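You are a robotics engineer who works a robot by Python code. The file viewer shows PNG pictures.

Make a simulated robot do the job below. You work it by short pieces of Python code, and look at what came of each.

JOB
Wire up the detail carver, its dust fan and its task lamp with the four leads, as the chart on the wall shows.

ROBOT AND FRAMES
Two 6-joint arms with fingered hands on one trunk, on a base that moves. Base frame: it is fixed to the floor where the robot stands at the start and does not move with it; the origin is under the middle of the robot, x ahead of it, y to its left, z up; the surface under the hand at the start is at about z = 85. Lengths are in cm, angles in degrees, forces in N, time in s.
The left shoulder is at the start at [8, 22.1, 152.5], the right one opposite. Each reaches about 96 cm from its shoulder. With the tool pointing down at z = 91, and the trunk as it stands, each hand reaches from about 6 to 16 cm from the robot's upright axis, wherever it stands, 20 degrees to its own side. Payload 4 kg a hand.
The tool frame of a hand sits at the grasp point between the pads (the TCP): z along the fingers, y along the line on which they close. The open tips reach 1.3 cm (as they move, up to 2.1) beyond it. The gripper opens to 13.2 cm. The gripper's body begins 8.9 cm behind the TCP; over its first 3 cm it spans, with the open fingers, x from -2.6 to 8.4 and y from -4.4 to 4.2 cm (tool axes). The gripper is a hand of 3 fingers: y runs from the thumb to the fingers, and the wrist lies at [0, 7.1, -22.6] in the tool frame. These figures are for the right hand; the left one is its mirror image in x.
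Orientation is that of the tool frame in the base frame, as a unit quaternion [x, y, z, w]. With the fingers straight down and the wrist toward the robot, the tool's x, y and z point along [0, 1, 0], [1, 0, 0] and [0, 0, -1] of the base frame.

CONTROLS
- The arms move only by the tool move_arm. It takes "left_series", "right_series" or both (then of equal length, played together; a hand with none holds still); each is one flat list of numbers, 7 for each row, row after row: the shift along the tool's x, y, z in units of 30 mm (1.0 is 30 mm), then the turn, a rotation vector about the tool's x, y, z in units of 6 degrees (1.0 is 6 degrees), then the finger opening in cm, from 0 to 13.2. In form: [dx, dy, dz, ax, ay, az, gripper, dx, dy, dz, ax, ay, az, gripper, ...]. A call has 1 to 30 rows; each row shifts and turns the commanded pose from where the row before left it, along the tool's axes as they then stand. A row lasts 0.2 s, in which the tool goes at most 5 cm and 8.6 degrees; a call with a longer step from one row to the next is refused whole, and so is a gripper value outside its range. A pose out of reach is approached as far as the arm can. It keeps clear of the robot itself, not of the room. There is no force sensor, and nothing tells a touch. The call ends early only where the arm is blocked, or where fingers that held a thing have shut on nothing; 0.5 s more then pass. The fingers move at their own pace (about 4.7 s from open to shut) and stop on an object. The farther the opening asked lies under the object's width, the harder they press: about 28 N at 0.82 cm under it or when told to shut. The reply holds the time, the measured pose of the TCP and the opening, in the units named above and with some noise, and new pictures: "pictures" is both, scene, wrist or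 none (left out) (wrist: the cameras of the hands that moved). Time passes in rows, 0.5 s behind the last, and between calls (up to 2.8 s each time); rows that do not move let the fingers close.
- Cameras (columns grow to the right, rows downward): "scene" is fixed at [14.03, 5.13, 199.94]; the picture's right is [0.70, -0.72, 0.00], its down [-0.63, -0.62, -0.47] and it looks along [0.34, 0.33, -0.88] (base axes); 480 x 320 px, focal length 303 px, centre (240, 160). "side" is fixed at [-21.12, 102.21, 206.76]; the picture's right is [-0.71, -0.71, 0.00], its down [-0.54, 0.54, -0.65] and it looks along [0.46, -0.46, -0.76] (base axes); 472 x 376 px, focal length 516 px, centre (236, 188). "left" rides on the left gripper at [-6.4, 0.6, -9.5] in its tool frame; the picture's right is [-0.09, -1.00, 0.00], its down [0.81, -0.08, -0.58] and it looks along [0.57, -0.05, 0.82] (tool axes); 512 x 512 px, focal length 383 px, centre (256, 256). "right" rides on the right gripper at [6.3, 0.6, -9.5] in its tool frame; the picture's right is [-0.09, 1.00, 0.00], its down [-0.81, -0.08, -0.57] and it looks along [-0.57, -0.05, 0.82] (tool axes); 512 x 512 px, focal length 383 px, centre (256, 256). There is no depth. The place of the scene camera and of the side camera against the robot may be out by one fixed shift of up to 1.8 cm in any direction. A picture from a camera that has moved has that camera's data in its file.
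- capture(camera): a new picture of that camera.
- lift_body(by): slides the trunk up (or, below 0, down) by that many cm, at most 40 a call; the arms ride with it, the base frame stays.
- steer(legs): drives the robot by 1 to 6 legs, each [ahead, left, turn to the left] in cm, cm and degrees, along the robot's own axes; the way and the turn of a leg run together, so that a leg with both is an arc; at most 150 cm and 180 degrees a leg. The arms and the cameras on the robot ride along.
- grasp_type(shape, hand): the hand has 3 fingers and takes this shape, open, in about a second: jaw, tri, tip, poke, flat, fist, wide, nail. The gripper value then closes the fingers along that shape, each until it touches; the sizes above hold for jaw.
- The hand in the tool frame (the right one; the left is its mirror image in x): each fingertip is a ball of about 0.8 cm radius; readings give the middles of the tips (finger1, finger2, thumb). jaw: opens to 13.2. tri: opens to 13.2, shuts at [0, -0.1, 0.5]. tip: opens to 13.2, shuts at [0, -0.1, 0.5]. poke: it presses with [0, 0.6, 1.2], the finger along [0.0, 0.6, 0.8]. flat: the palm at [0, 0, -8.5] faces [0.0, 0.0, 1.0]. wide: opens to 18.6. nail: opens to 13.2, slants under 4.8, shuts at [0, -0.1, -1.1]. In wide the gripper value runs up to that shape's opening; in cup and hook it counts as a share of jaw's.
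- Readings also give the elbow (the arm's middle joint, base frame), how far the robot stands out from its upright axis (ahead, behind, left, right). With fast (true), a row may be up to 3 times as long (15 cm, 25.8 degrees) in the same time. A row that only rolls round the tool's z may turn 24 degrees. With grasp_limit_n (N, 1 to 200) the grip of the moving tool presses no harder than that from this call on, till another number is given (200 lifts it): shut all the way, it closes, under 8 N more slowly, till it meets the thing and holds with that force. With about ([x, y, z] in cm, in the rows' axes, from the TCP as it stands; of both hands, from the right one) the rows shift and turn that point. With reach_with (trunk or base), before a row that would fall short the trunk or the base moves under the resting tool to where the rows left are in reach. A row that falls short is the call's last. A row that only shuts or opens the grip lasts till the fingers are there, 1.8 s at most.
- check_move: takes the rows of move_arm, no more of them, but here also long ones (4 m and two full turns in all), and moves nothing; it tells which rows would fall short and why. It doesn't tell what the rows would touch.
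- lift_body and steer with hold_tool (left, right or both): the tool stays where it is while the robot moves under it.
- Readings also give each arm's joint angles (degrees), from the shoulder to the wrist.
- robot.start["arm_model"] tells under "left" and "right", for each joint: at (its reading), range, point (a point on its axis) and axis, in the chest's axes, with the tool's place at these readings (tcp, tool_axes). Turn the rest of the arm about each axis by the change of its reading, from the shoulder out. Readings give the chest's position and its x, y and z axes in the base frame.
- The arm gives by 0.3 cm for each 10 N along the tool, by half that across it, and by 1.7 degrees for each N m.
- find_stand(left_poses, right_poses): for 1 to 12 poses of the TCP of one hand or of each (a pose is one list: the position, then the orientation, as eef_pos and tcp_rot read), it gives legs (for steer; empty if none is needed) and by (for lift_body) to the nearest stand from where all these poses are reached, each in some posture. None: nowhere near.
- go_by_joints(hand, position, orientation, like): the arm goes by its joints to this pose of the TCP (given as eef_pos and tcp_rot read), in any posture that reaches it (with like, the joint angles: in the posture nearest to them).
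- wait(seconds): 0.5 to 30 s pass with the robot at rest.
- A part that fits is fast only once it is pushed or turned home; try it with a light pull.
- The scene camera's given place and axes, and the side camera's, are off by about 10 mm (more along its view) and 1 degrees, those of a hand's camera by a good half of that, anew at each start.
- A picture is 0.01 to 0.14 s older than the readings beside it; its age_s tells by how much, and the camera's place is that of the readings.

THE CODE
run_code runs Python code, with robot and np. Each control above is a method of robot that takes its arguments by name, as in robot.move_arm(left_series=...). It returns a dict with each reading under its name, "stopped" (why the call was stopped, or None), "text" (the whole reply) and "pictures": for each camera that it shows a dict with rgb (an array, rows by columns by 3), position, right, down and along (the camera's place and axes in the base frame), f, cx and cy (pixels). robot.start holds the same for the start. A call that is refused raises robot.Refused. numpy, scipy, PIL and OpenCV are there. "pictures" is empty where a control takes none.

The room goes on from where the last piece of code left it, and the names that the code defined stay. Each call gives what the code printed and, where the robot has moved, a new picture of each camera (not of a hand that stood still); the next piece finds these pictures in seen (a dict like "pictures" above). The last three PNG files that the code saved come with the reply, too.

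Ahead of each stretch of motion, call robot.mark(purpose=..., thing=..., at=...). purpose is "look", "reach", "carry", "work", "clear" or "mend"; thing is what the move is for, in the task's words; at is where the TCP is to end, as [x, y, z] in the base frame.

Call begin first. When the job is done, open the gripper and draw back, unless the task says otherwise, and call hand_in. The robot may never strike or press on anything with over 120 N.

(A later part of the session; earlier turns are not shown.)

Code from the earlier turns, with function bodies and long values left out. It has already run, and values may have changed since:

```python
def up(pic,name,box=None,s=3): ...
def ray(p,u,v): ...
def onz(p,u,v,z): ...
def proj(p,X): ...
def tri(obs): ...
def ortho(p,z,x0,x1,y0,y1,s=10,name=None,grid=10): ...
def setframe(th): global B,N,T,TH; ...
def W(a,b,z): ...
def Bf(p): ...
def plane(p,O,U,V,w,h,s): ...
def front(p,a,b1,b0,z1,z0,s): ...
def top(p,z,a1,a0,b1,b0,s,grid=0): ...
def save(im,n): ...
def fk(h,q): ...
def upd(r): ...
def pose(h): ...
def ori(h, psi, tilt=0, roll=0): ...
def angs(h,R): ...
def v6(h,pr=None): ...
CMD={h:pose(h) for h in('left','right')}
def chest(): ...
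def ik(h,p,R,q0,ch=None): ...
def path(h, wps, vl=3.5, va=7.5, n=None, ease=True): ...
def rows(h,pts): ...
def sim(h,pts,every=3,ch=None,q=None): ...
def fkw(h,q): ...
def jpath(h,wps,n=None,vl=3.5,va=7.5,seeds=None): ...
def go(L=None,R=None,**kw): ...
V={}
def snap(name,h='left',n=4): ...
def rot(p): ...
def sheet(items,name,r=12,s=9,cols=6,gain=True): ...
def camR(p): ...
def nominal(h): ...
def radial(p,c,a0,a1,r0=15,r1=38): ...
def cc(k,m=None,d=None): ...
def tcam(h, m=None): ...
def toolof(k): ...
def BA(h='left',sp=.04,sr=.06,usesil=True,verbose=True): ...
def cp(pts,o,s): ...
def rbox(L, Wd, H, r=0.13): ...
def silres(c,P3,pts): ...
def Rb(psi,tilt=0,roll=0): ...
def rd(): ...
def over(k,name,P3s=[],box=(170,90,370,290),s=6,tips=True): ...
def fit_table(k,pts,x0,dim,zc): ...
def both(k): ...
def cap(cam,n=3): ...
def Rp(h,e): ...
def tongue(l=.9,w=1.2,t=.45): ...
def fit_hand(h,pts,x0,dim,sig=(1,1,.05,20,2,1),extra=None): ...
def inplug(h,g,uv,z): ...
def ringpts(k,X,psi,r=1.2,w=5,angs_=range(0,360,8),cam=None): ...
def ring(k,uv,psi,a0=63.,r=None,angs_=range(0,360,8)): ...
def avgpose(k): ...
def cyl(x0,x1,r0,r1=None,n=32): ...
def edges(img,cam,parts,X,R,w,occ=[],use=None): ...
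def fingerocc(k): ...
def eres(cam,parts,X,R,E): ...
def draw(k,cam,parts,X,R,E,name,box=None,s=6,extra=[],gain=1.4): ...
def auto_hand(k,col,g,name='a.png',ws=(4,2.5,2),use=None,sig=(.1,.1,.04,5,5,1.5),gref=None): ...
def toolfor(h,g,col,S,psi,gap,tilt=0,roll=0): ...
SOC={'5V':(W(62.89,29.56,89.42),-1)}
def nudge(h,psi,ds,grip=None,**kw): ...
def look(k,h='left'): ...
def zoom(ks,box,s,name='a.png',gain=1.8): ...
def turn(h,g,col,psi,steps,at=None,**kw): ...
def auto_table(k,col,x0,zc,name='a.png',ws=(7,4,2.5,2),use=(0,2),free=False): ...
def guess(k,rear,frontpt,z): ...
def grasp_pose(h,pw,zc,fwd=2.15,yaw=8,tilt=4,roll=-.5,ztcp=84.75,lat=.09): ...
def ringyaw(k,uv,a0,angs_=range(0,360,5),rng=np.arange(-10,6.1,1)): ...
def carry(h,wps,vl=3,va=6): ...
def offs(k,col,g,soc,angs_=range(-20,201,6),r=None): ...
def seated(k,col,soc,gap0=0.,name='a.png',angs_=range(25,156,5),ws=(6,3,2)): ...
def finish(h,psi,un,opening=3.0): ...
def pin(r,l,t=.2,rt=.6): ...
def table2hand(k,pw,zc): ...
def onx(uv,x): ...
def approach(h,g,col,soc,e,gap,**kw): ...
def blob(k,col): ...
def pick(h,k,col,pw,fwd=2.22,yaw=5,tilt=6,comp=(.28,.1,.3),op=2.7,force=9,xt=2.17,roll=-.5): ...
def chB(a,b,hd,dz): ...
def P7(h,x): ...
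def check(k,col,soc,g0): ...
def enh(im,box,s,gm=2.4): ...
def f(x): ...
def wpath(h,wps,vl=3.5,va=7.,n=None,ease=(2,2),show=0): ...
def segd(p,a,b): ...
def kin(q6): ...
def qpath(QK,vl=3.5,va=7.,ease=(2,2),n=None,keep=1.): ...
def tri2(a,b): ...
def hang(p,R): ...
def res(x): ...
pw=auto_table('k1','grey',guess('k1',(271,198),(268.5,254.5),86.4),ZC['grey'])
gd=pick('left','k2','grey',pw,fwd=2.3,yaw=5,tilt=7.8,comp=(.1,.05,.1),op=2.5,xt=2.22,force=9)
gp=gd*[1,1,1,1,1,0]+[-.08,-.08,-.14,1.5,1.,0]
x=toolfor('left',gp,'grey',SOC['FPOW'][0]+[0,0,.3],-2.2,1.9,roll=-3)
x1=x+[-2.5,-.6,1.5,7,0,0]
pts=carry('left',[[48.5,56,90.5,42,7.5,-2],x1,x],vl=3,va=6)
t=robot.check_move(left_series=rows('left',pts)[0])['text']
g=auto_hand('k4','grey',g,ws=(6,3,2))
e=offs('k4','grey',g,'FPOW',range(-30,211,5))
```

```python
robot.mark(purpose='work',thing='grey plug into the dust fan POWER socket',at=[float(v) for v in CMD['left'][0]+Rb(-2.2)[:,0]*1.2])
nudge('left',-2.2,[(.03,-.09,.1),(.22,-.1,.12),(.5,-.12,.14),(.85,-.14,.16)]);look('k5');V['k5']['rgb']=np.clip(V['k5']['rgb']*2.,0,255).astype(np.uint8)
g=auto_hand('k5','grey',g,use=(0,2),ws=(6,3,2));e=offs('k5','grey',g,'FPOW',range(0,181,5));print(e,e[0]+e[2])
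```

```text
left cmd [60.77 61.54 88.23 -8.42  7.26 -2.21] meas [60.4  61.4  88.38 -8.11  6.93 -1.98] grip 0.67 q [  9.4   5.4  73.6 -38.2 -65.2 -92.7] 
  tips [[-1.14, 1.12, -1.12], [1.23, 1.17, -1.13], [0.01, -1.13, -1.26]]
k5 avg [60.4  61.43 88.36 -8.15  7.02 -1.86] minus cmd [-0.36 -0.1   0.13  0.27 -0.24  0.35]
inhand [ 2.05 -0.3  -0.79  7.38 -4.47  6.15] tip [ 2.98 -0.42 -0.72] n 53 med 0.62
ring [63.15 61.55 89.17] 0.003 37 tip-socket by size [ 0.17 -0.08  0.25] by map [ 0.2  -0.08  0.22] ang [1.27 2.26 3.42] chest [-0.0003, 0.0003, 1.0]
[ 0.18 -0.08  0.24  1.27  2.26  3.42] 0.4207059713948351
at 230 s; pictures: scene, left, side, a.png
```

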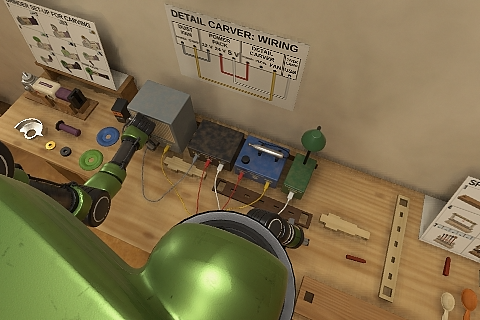

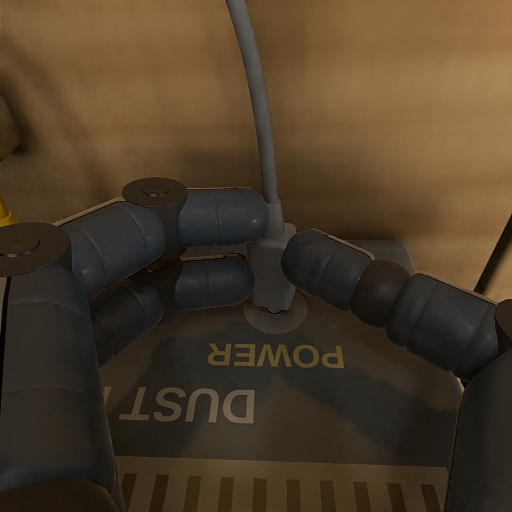

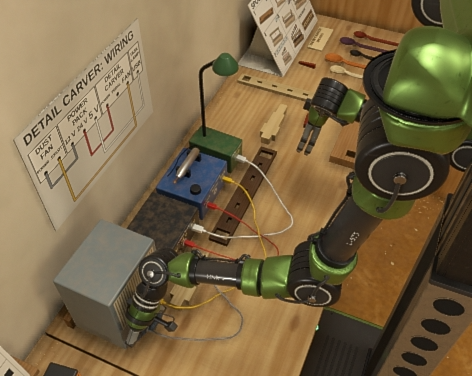

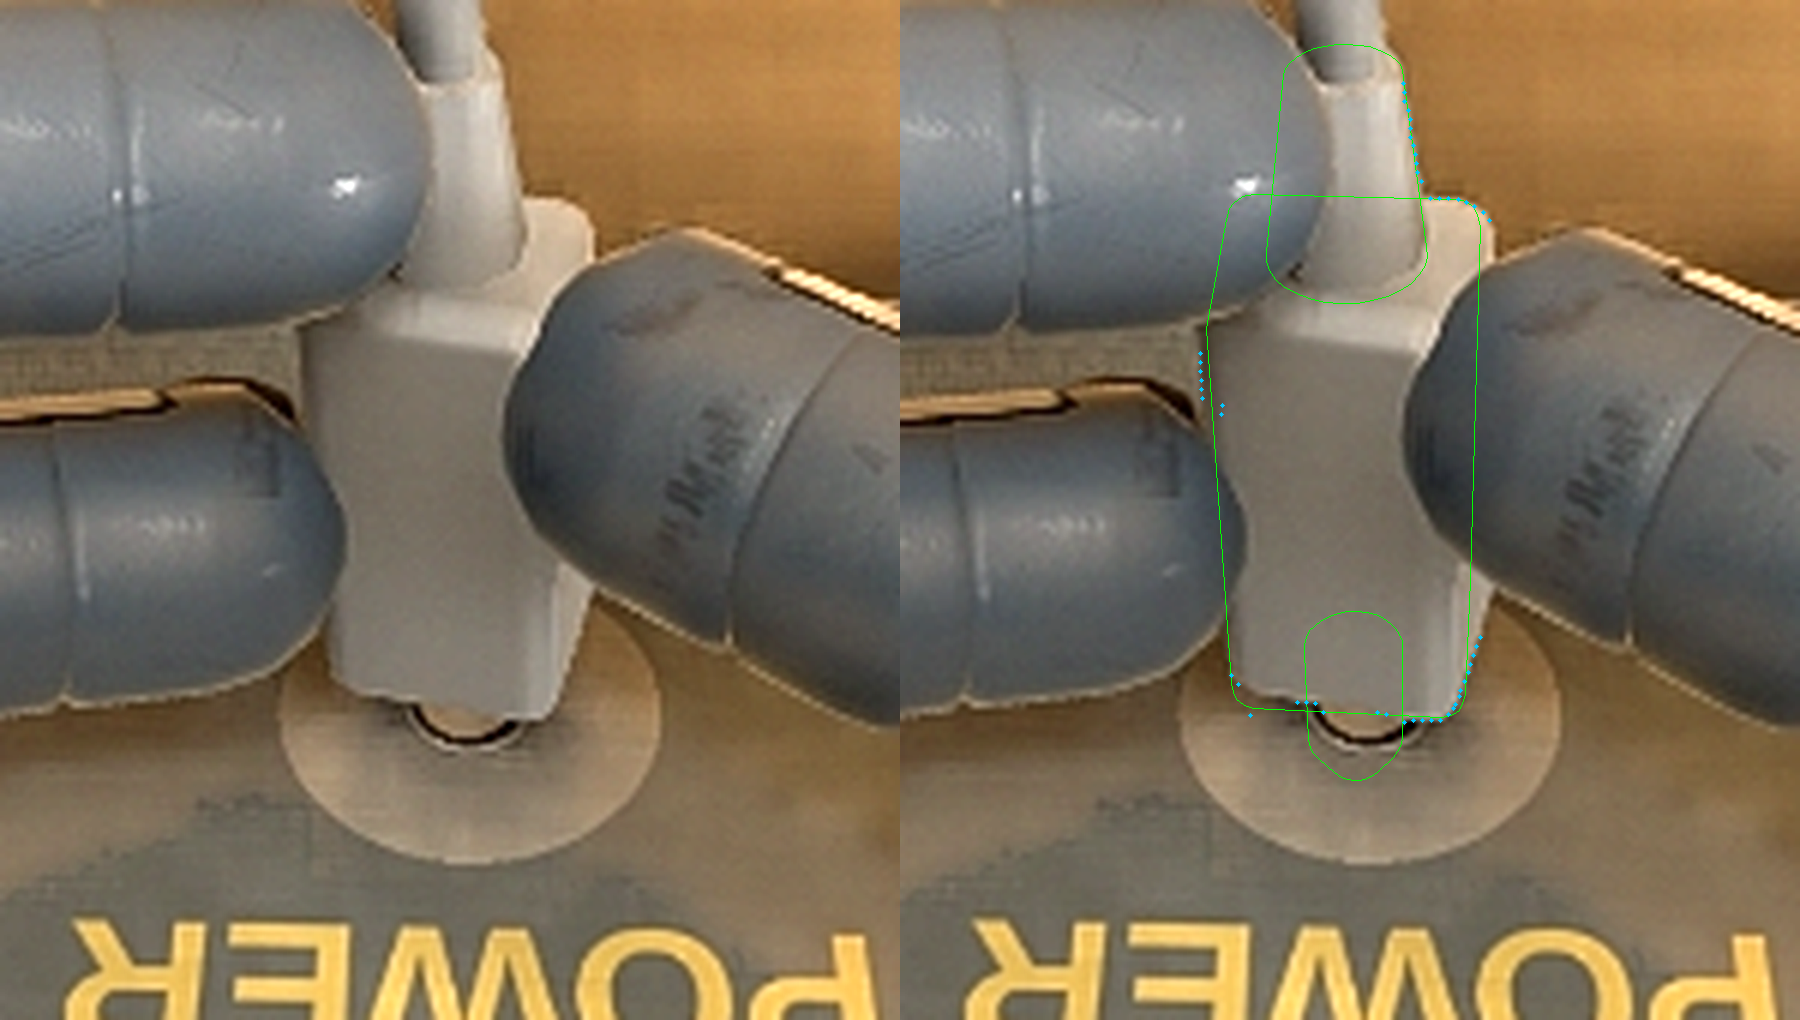

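```python
look('k6');V['k6']['rgb']=np.clip(V['k6']['rgb']*2.,0,255).astype(np.uint8)
for k in('k4','k5','k6'):
    g=auto_hand(k,'grey',np.array([2.05,-.33,-.78,8.5,-5,18.]) if k!='k4' else np.array([2.15,-.21,-.76,6,-5.6,9]),use=(0,2),ws=(5,3,2),sig=(.3,.3,.2,6,6,10));e=offs(k,'grey',g,'FPOW',range(0,181,5));print(e,e[0]+e[2])
```

```text
k6 avg [60.4  61.43 88.36 -8.15  7.02 -1.86] minus cmd [-0.36 -0.1   0.13  0.27 -0.24  0.35]
inhand [ 2.12 -0.22 -0.8   6.11 -5.45  9.82] tip [ 3.05 -0.32 -0.71] n 71 med 0.2
ring [63.19 61.61 89.23] 0.003 37 tip-socket by size [-0.2   0.08  0.08] by map [-0.18  0.08  0.06] ang [-0.19  1.45  7.32] chest [-0.0003, 0.0003, 1.0]
[-0.19  0.08  0.07 -0.19  1.45  7.32] -0.12267573187857654
inhand [ 2.02 -0.36 -0.8   8.47 -3.82 17.59] tip [ 2.95 -0.49 -0.73] n 62 med 0.18
ring [63.15 61.55 89.17] 0.003 37 tip-socket by size [ 0.14 -0.    0.26] by map [ 0.17 -0.    0.23] ang [ 2.39  2.85 14.73] chest [-0.0003, 0.0003, 1.0]
[ 0.15 -0.    0.25  2.39  2.85 14.73] 0.40055609574233586
inhand [ 2.01 -0.36 -0.8   8.49 -4.12 17.3 ] tip [ 2.94 -0.49 -0.73] n 63 med 0.19
ring [63.15 61.55 89.16] 0.003 37 tip-socket by size [ 0.13 -0.    0.26] by map [ 0.17 -0.    0.23] ang [ 2.39  2.55 14.43] chest [-0.0003, 0.0003, 1.0]
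[ 0.14 -0.    0.25  2.39  2.55 14.43] 0.3904149151310774
at 230 s; pictures: a.png
```

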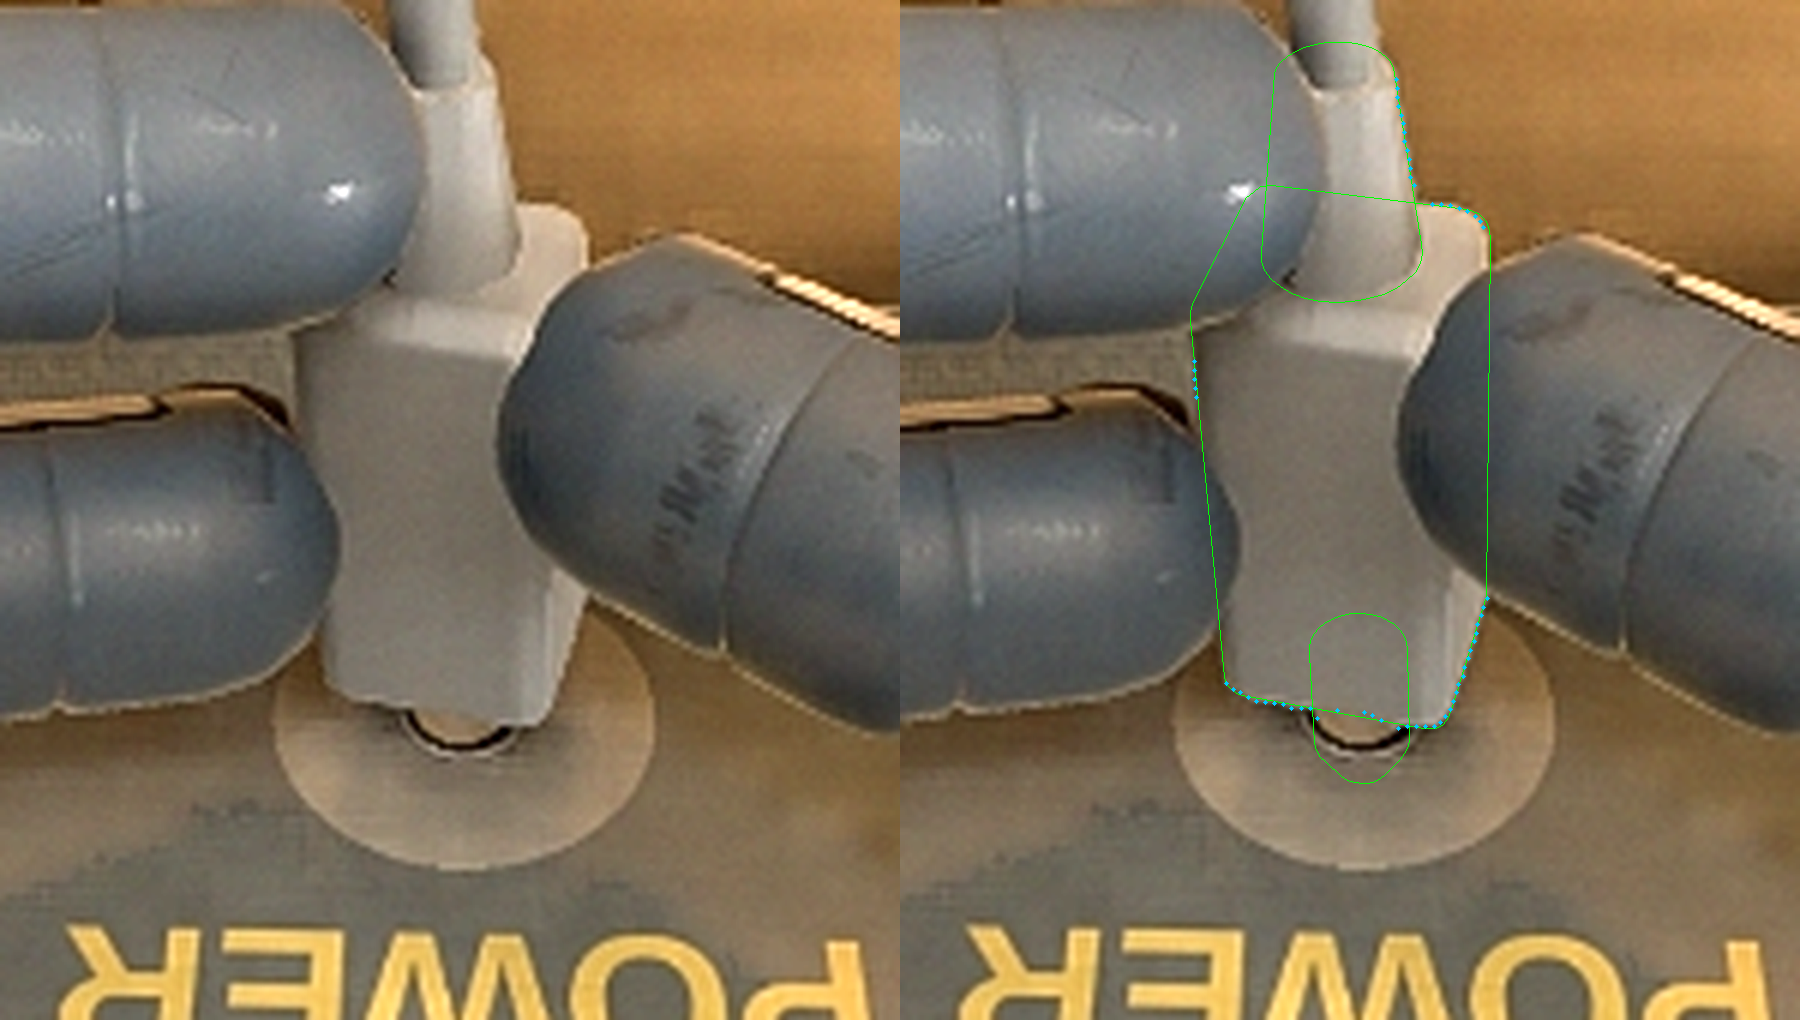

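```python
nudge('left',-2.2,[(.15,.1,0),(.45,.14,0),(.75,.15,0),(1.0,.15,0)]);look('k7');V['k7']['rgb']=np.clip(V['k7']['rgb']*2.5,0,255).astype(np.uint8)
g=auto_hand('k7','grey',g+[-.12,0,0,0,0,0],use=(0,2),ws=(6,3,2),sig=(.3,.3,.2,6,6,10));e=offs('k7','grey',g,'FPOW',range(20,161,5));print(e,e[0]+e[2])
```

```text
left cmd [61.77 61.65 88.23 -8.42  7.26 -2.21] meas [61.11 61.59 88.54 -8.23  6.93 -1.98] grip 0.68 q [  9.5   6.7  72.  -38.2 -64.9 -92.7] 
  tips [[-1.21, 1.0, -1.09], [1.14, 1.31, -1.12], [-0.1, -1.02, -1.38]]
k7 avg [61.17 61.56 88.55 -8.22  6.98 -1.95] minus cmd [-0.61 -0.08  0.32  0.19 -0.28  0.26]
inhand [ 1.88 -0.25 -0.75  6.39 -3.95 20.  ] tip [ 2.81 -0.36 -0.69] n 68 med 0.11
ring [63.31 61.57 89.25] 0.004 28 tip-socket by size [0.59 0.   0.31] by map [0.68 0.   0.24] ang [ 0.22  2.77 17.3 ] chest [-0.0013, -0.0005, 1.0]
[ 0.62  0.    0.29  0.22  2.77 17.3 ] 0.9082414925991613
at 231 s; pictures: scene, left, side, a.png
```

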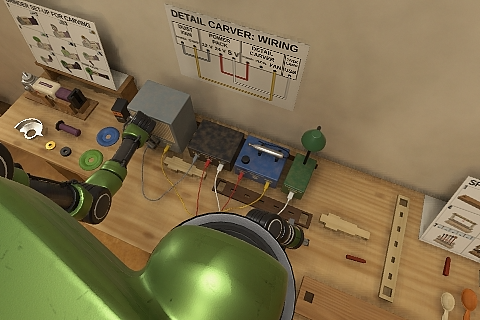

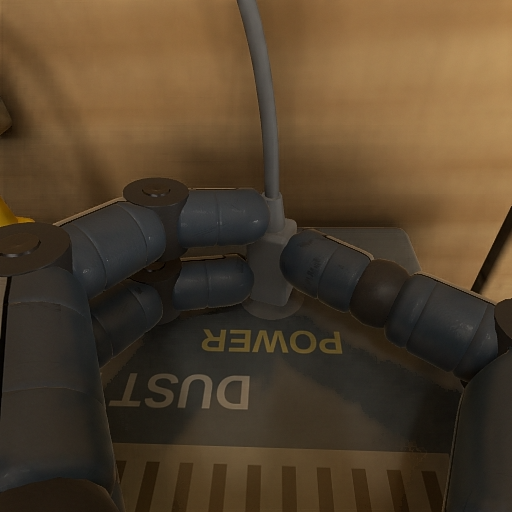

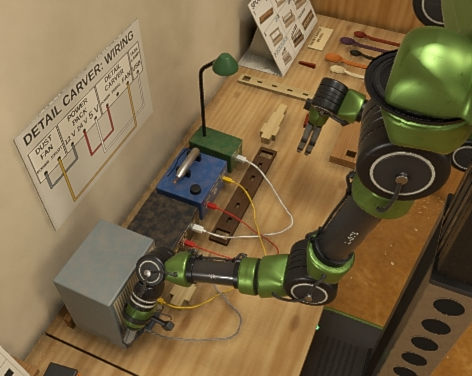

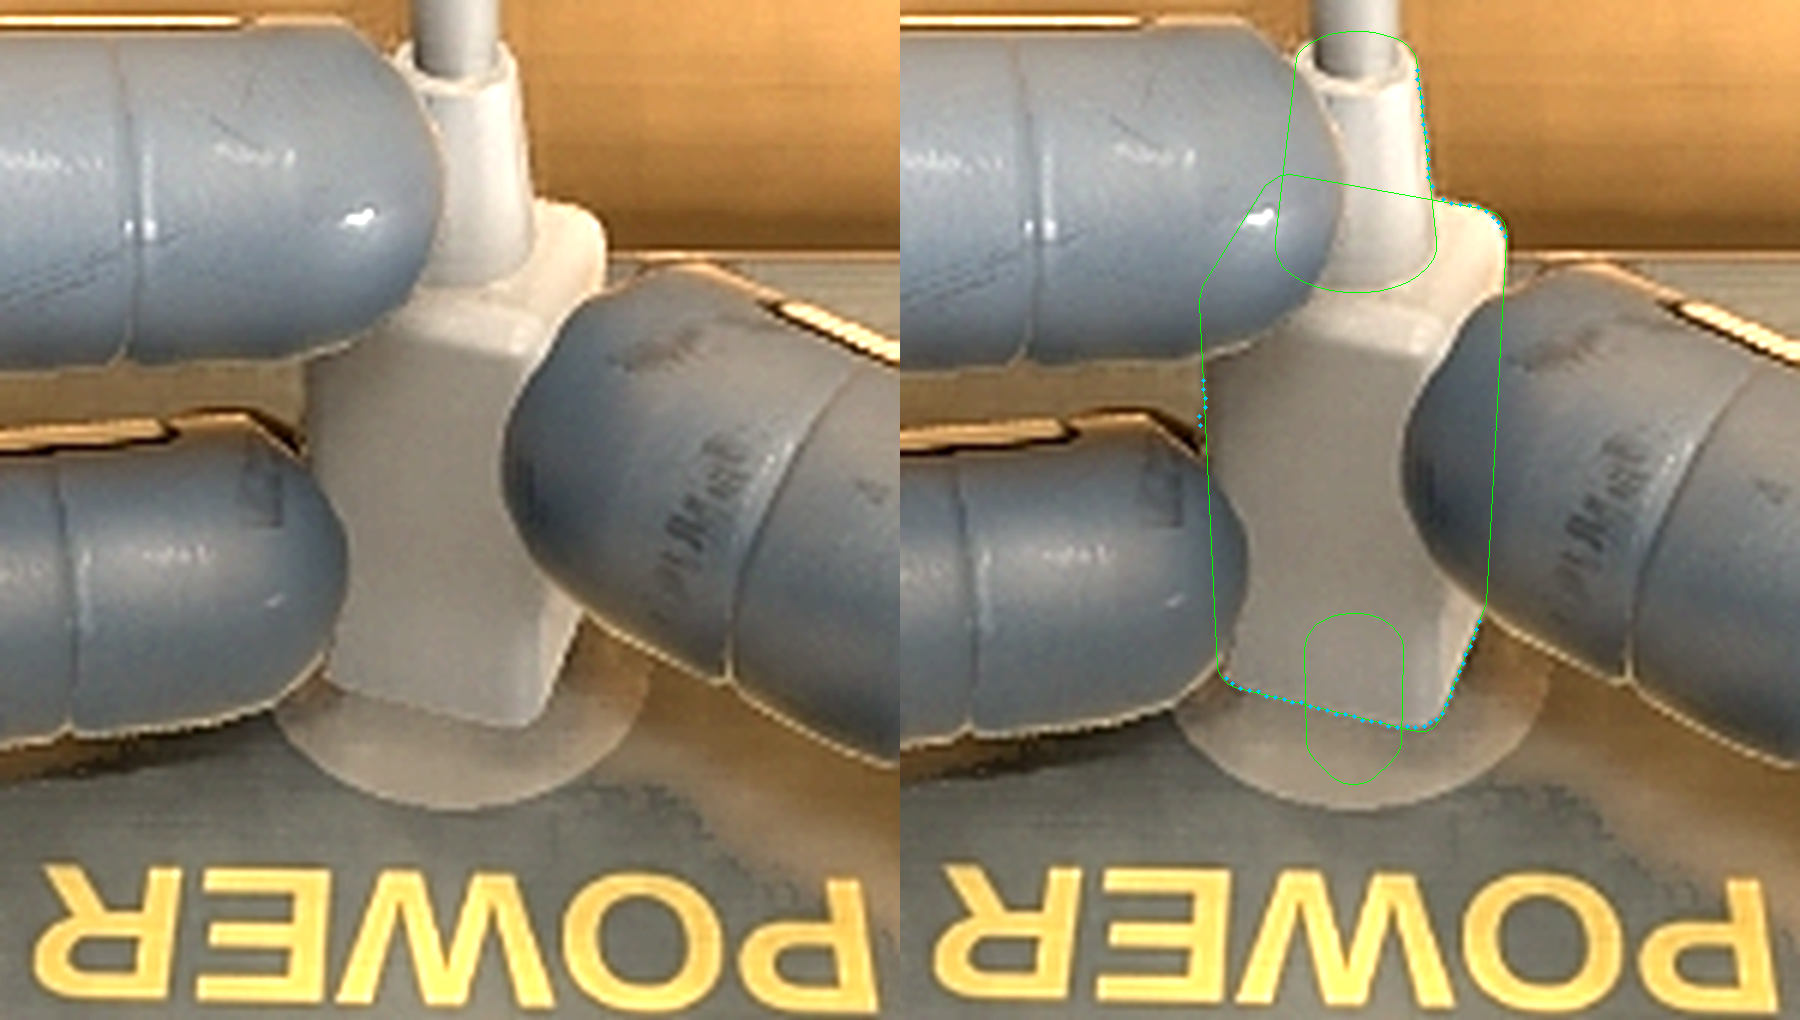

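```python
nudge('left',-2.2,[(.1,0,-.02),(.18,0,-.04)]);look('k8');V['k8']['rgb']=np.clip(V['k8']['rgb']*2.5,0,255).astype(np.uint8)
g=auto_hand('k8','grey',g+[-.05,0,0,0,0,0],'b.png',use=(0,2),ws=(6,3,2),sig=(.3,.3,.2,6,6,10));e=offs('k8','grey',g,'FPOW',range(20,161,5));print(e,e[0]+e[2])
if .89<e[0]+e[2]<.97:
    lag=v6('left',CMD['left'])[0]-v6('left',toolof('k8'))[0]
    finish('left',-2.2,(-lag-.06,0,.04),opening=2.6);look('k9');V['k9']['rgb']=np.clip(V['k9']['rgb']*1.8,0,255).astype(np.uint8)
    gg=auto_hand('k9','grey',g,'a.png',ws=(7,3,2),use=(0,2),sig=(1,1,1,10,10,10));e=offs('k9','grey',gg,'FPOW',range(0,181,5));print(e,e[0]+e[2])
```

```text
left cmd [61.95 61.64 88.19 -8.42  7.26 -2.21] meas [61.12 61.58 88.53 -8.24  6.83 -1.85] grip 0.69 q [  9.4   6.8  71.9 -38.2 -64.9 -92.7] 
  tips [[-1.21, 1.0, -1.09], [1.14, 1.31, -1.12], [-0.1, -1.02, -1.38]]
k8 avg [61.18 61.56 88.53 -8.22  6.91 -1.87] minus cmd [-0.77 -0.08  0.34  0.2  -0.34  0.34]
inhand [ 1.87 -0.25 -0.75  6.43 -4.03 19.98] tip [ 2.8  -0.36 -0.69] n 69 med 0.13
ring [63.34 61.57 89.21] 0.004 28 tip-socket by size [0.56 0.01 0.33] by map [0.69 0.01 0.22] ang [ 0.27  2.64 17.35] chest [-0.0014, -0.0005, 1.0]
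[ 0.6   0.01  0.29  0.27  2.64 17.35] 0.8970438193816901
left cmd [61.12 61.67 88.23 -8.42  7.26 -2.21] meas [61.08 61.5  88.53 -8.35  7.07 -1.75] grip 0.71 q [  9.6   6.   73.2 -38.1 -64.9 -93. ] 
  tips [[-1.21, 1.0, -1.09], [1.14, 1.31, -1.12], [-0.01, -1.08, -1.23]]
left cmd [60.85 61.68 88.23 -8.42  7.26 -2.21] meas [61.04 61.49 88.53 -8.35  7.19 -1.77] grip 0.69 q [  9.6   5.8  73.4 -38.1 -64.9 -92.9] 
  tips [[-1.21, 1.06, -1.13], [1.23, 1.28, -0.92], [-0.01, -1.08, -1.23]]
pull chest [0.0009, 0.0005, 1.0]
left cmd [61.05 61.67 88.23 -8.42  7.26 -2.21] meas [61.1  61.43 88.56 -8.35  7.07 -1.75] grip 2.55 q [  9.4   6.1  72.9 -38.1 -64.9 -92.7] 
  tips [[-1.21, 1.98, -1.12], [1.19, 2.13, -1.07], [-0.04, -2.13, -1.33]]
free chest [0.0013, 0.0007, 1.0]
k9 avg [61.17 61.48 88.46 -8.37  7.15 -1.8 ] minus cmd [ 0.12 -0.2   0.23  0.05 -0.1   0.41]
inhand [ 1.82 -0.35 -0.78  6.6  -3.85 21.11] tip [ 2.75 -0.45 -0.71] n 162 med 0.2
ring [63.19 61.59 89.24] 0.002 37 tip-socket by size [0.66 0.   0.26] by map [0.69 0.   0.24] ang [ 0.29  3.06 18.51] chest [0.0013, 0.0007, 1.0]
[ 0.67  0.    0.25  0.29  3.06 18.51] 0.9254459823656445
at 235 s; pictures: scene, left, side, b.png, a.png
```

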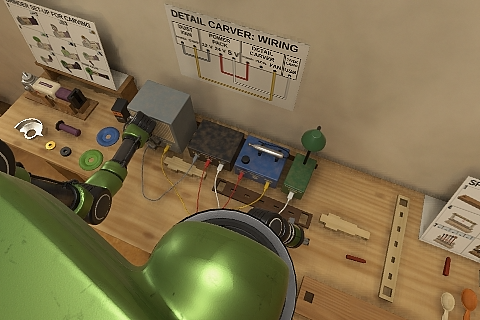

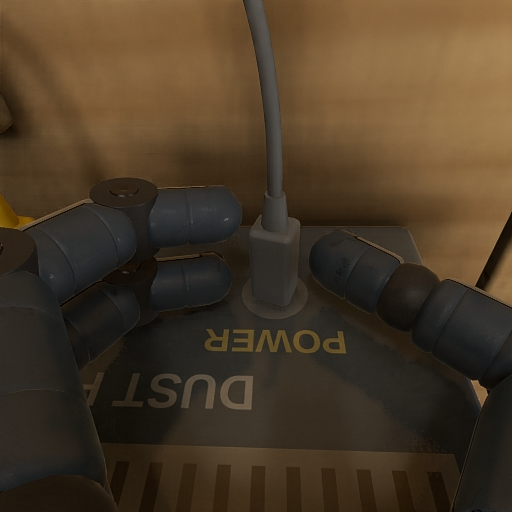

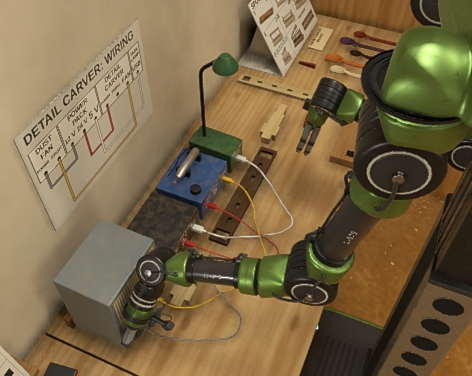

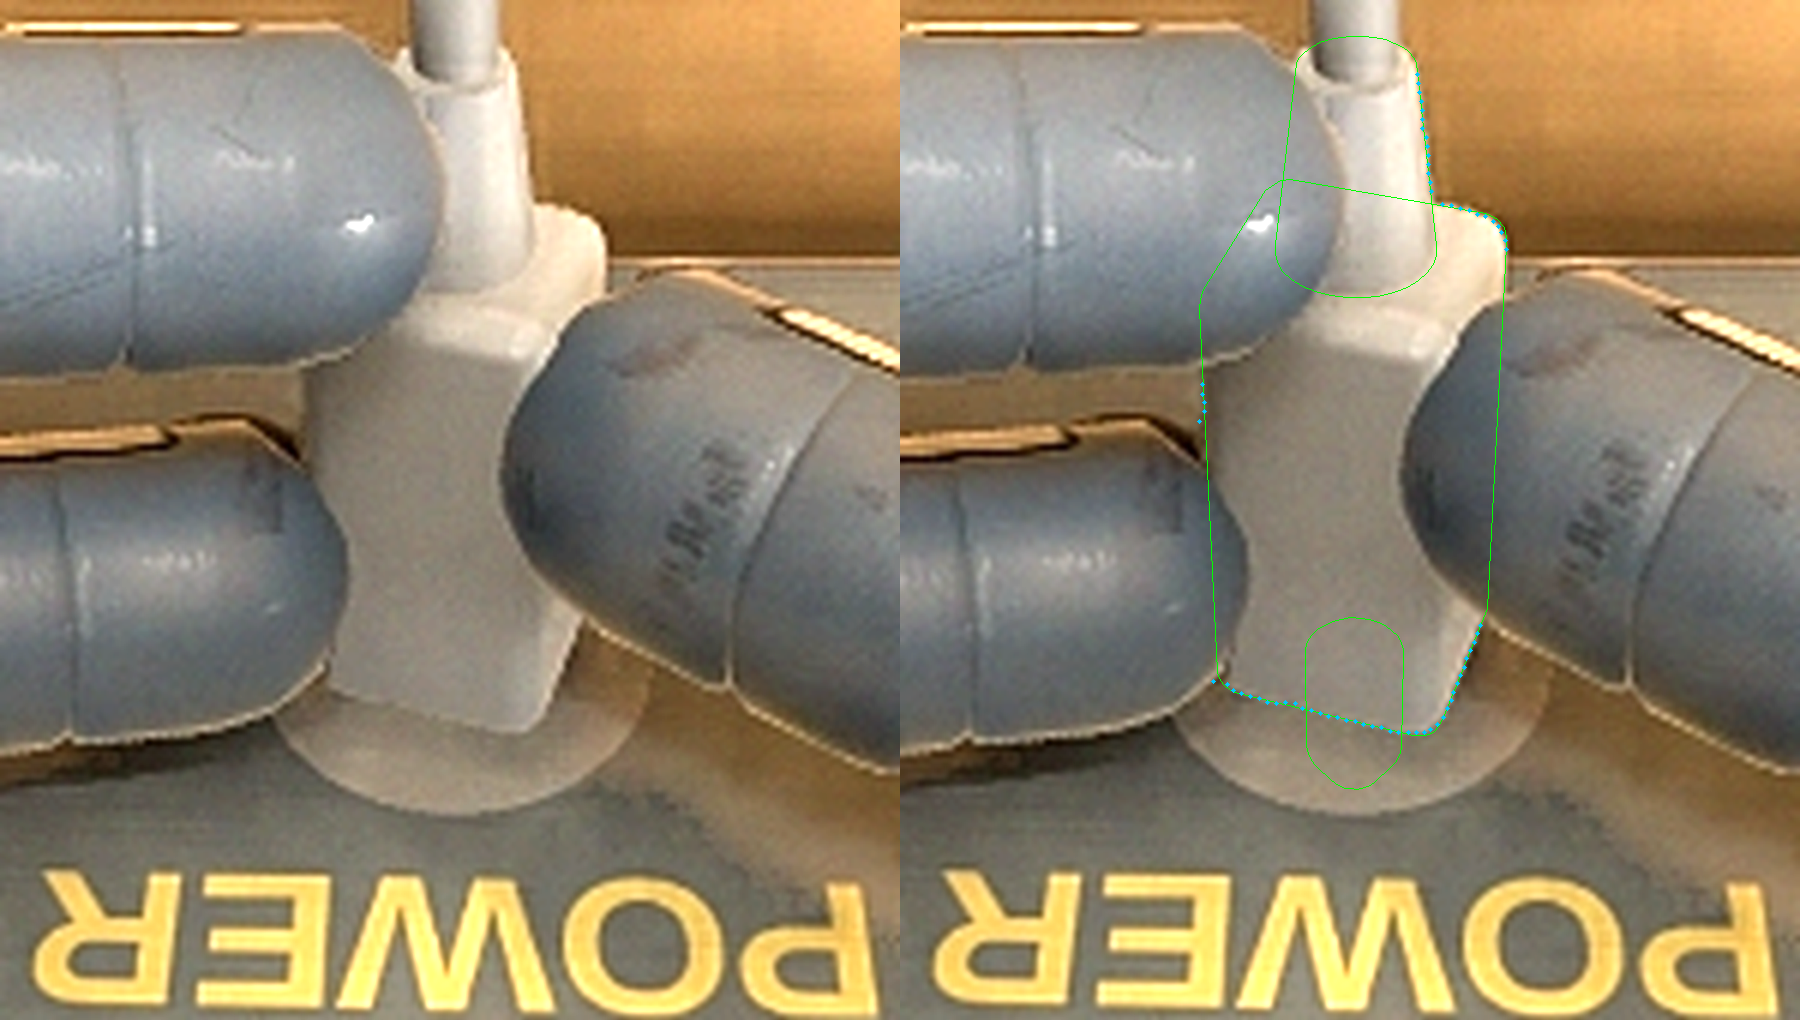

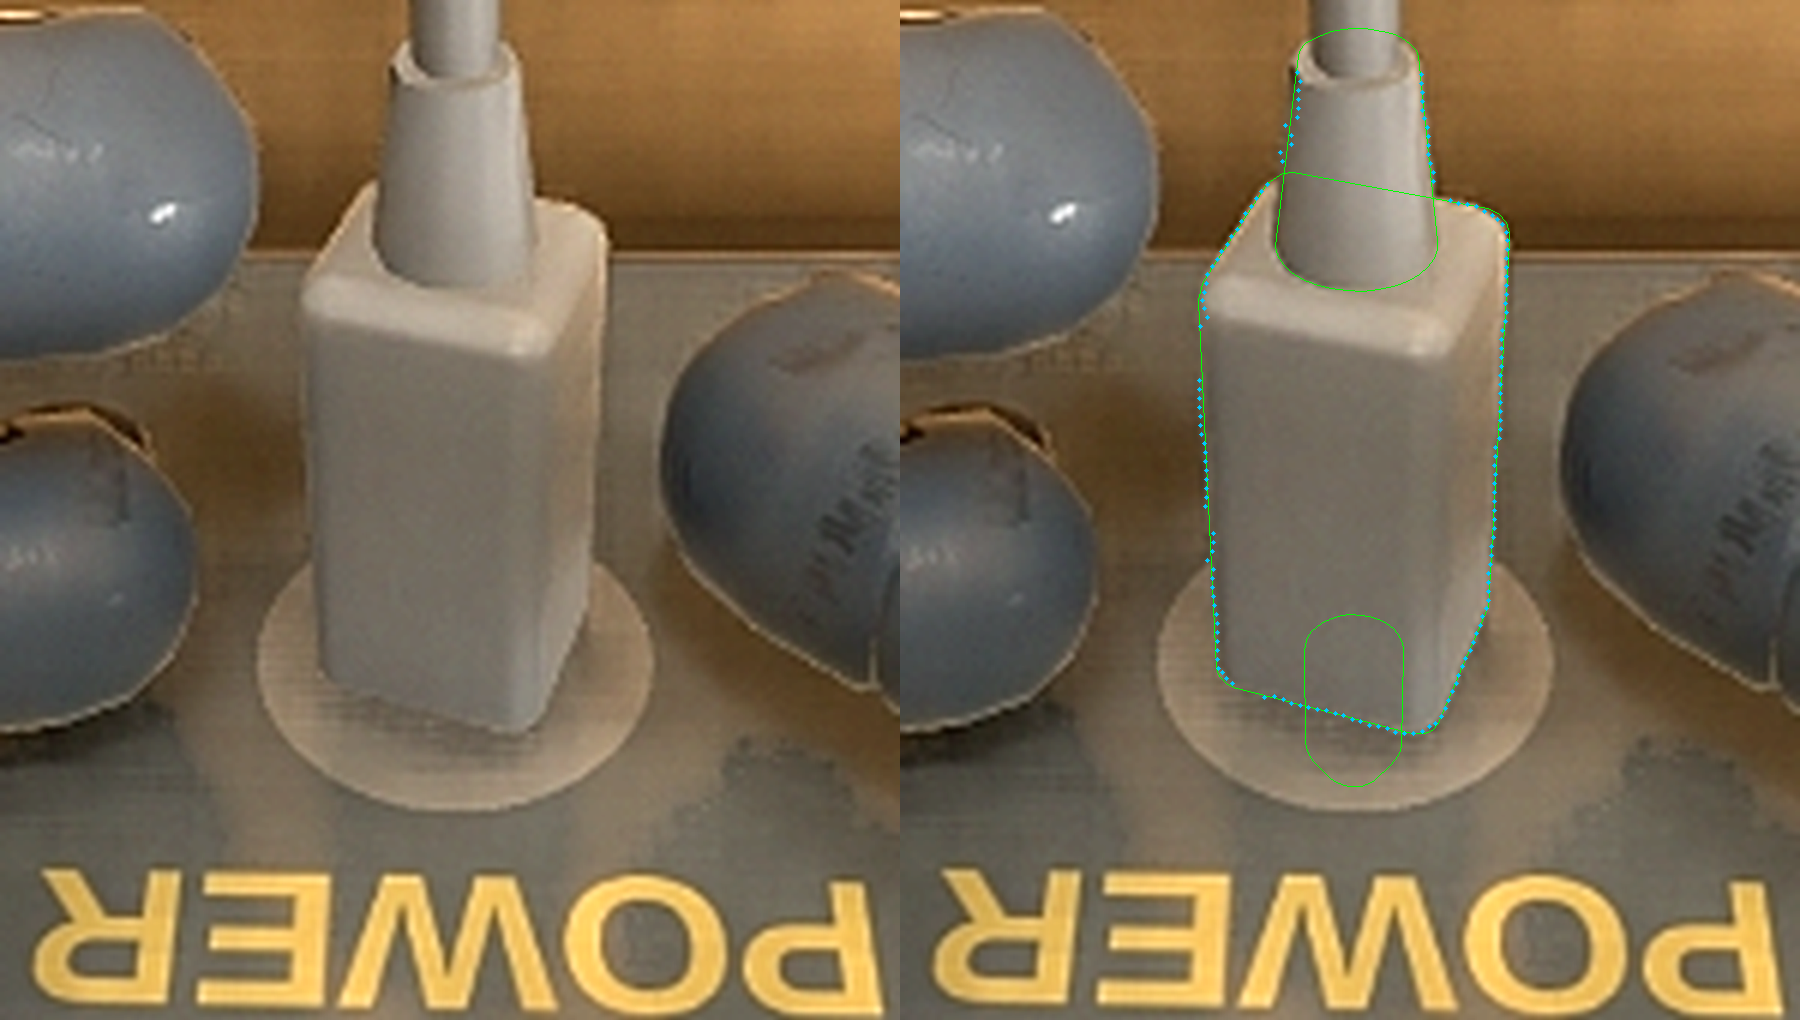

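```python
x0=v6('left',CMD['left']);xe=[42,52,102,-18,8,0]
pl=path('left',[np.r_[x0+[-1.2,0,3,0,0,0],2.6],[54,59.5,97,-12,8,-1,13.2],xe+[13.2]],vl=3)
pl[:2,6]=2.6
t=robot.check_move(left_series=rows('left',pl)[0])['text'];print(t[:200],pl.round(1))
if t.startswith('every row'):
    robot.mark(purpose='clear',thing='grey lead',at=[float(v) for v in W(*xe[:3])])
    go(L=pl)
```

```text
every row is in reach
left fingertips at the last pose, as now bent (base frame): [[18.7, 61.6, 103.1], [21.0, 61.7, 103.5], [19.6, 65.8, 103.5]] [[ 60.6  61.7  89.6  -8.4   7.3  -2.2   2.6]
 [ 59.5  61.7  91.8  -8.5   7.3  -2.2   2.6]
 [ 57.7  61.1  94.   -9.4   7.5  -1.8   6.6]
 [ 55.7  60.3  95.8 -10.9   7.9  -1.3  11.4]
 [ 53.5  59.3  97.3 -12.3   8.   -0.9  13.2]
 [ 51.2  58.1  98.7 -13.5   8.   -0.7  13.2]
 [ 49.   56.8  99.8 -14.7   8.   -0.4  13.2]
 [ 46.7  55.3 100.8 -15.8   8.   -0.2  13.2]
 [ 44.4  53.8 101.5 -16.9   8.   -0.1  13.2]
 [ 42.8  52.6 101.9 -17.6   8.   -0.   13.2]
 [ 42.   52.  102.  -18.    8.   -0.   13.2]]
left cmd [ 42.  52. 102. -18.   8.  -0.] meas [ 42.04  51.7  102.16 -17.92   8.38   0.18] grip 13.2 q [ -9.  -28.5 126.5 -38.6 -84.3 -96.5] 
  tips [[-1.2, 7.36, 0.48], [1.24, 7.41, 0.49], [-0.02, -7.52, 0.42]]
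at 238 s; pictures: scene, left, side
```

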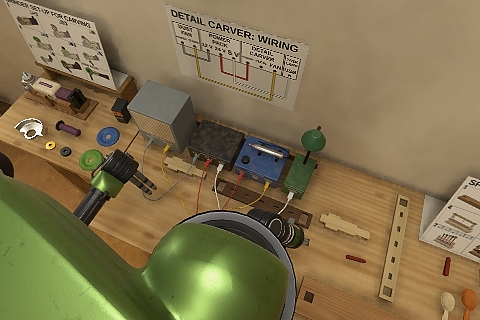

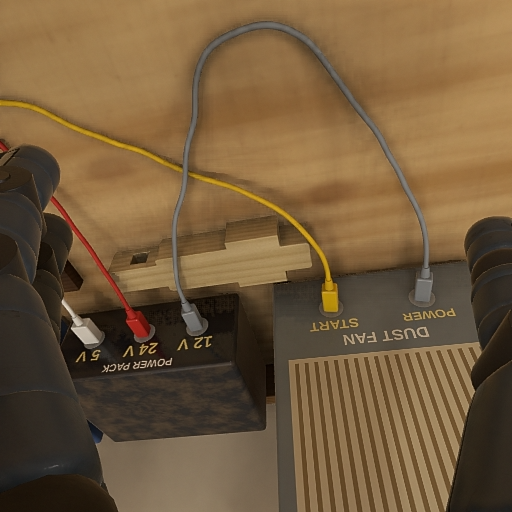

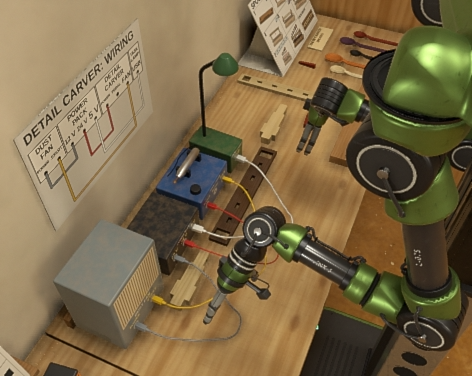

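```python
snap('z1');snap('z2','right');sd=cap('side');sc=cap('scene')
save(np.vstack([enh(V['z1']['rgb'][::-1,::-1],(0,110,512,330),3.5,1.5),enh(V['z2']['rgb'][::-1,::-1],(0,150,512,300),3.5,1.3)]),'a.png')
S0=robot.start['pictures']
save(np.vstack([enh(S0['scene']['rgb'],(0,0,480,320),2.6,1.05),enh(sc['rgb'],(0,0,480,320),2.6,1.05)]),'b.png')
up(sd,'c.png',s=3)
```

```text
at 238 s; pictures: a.png, b.png, c.png
```

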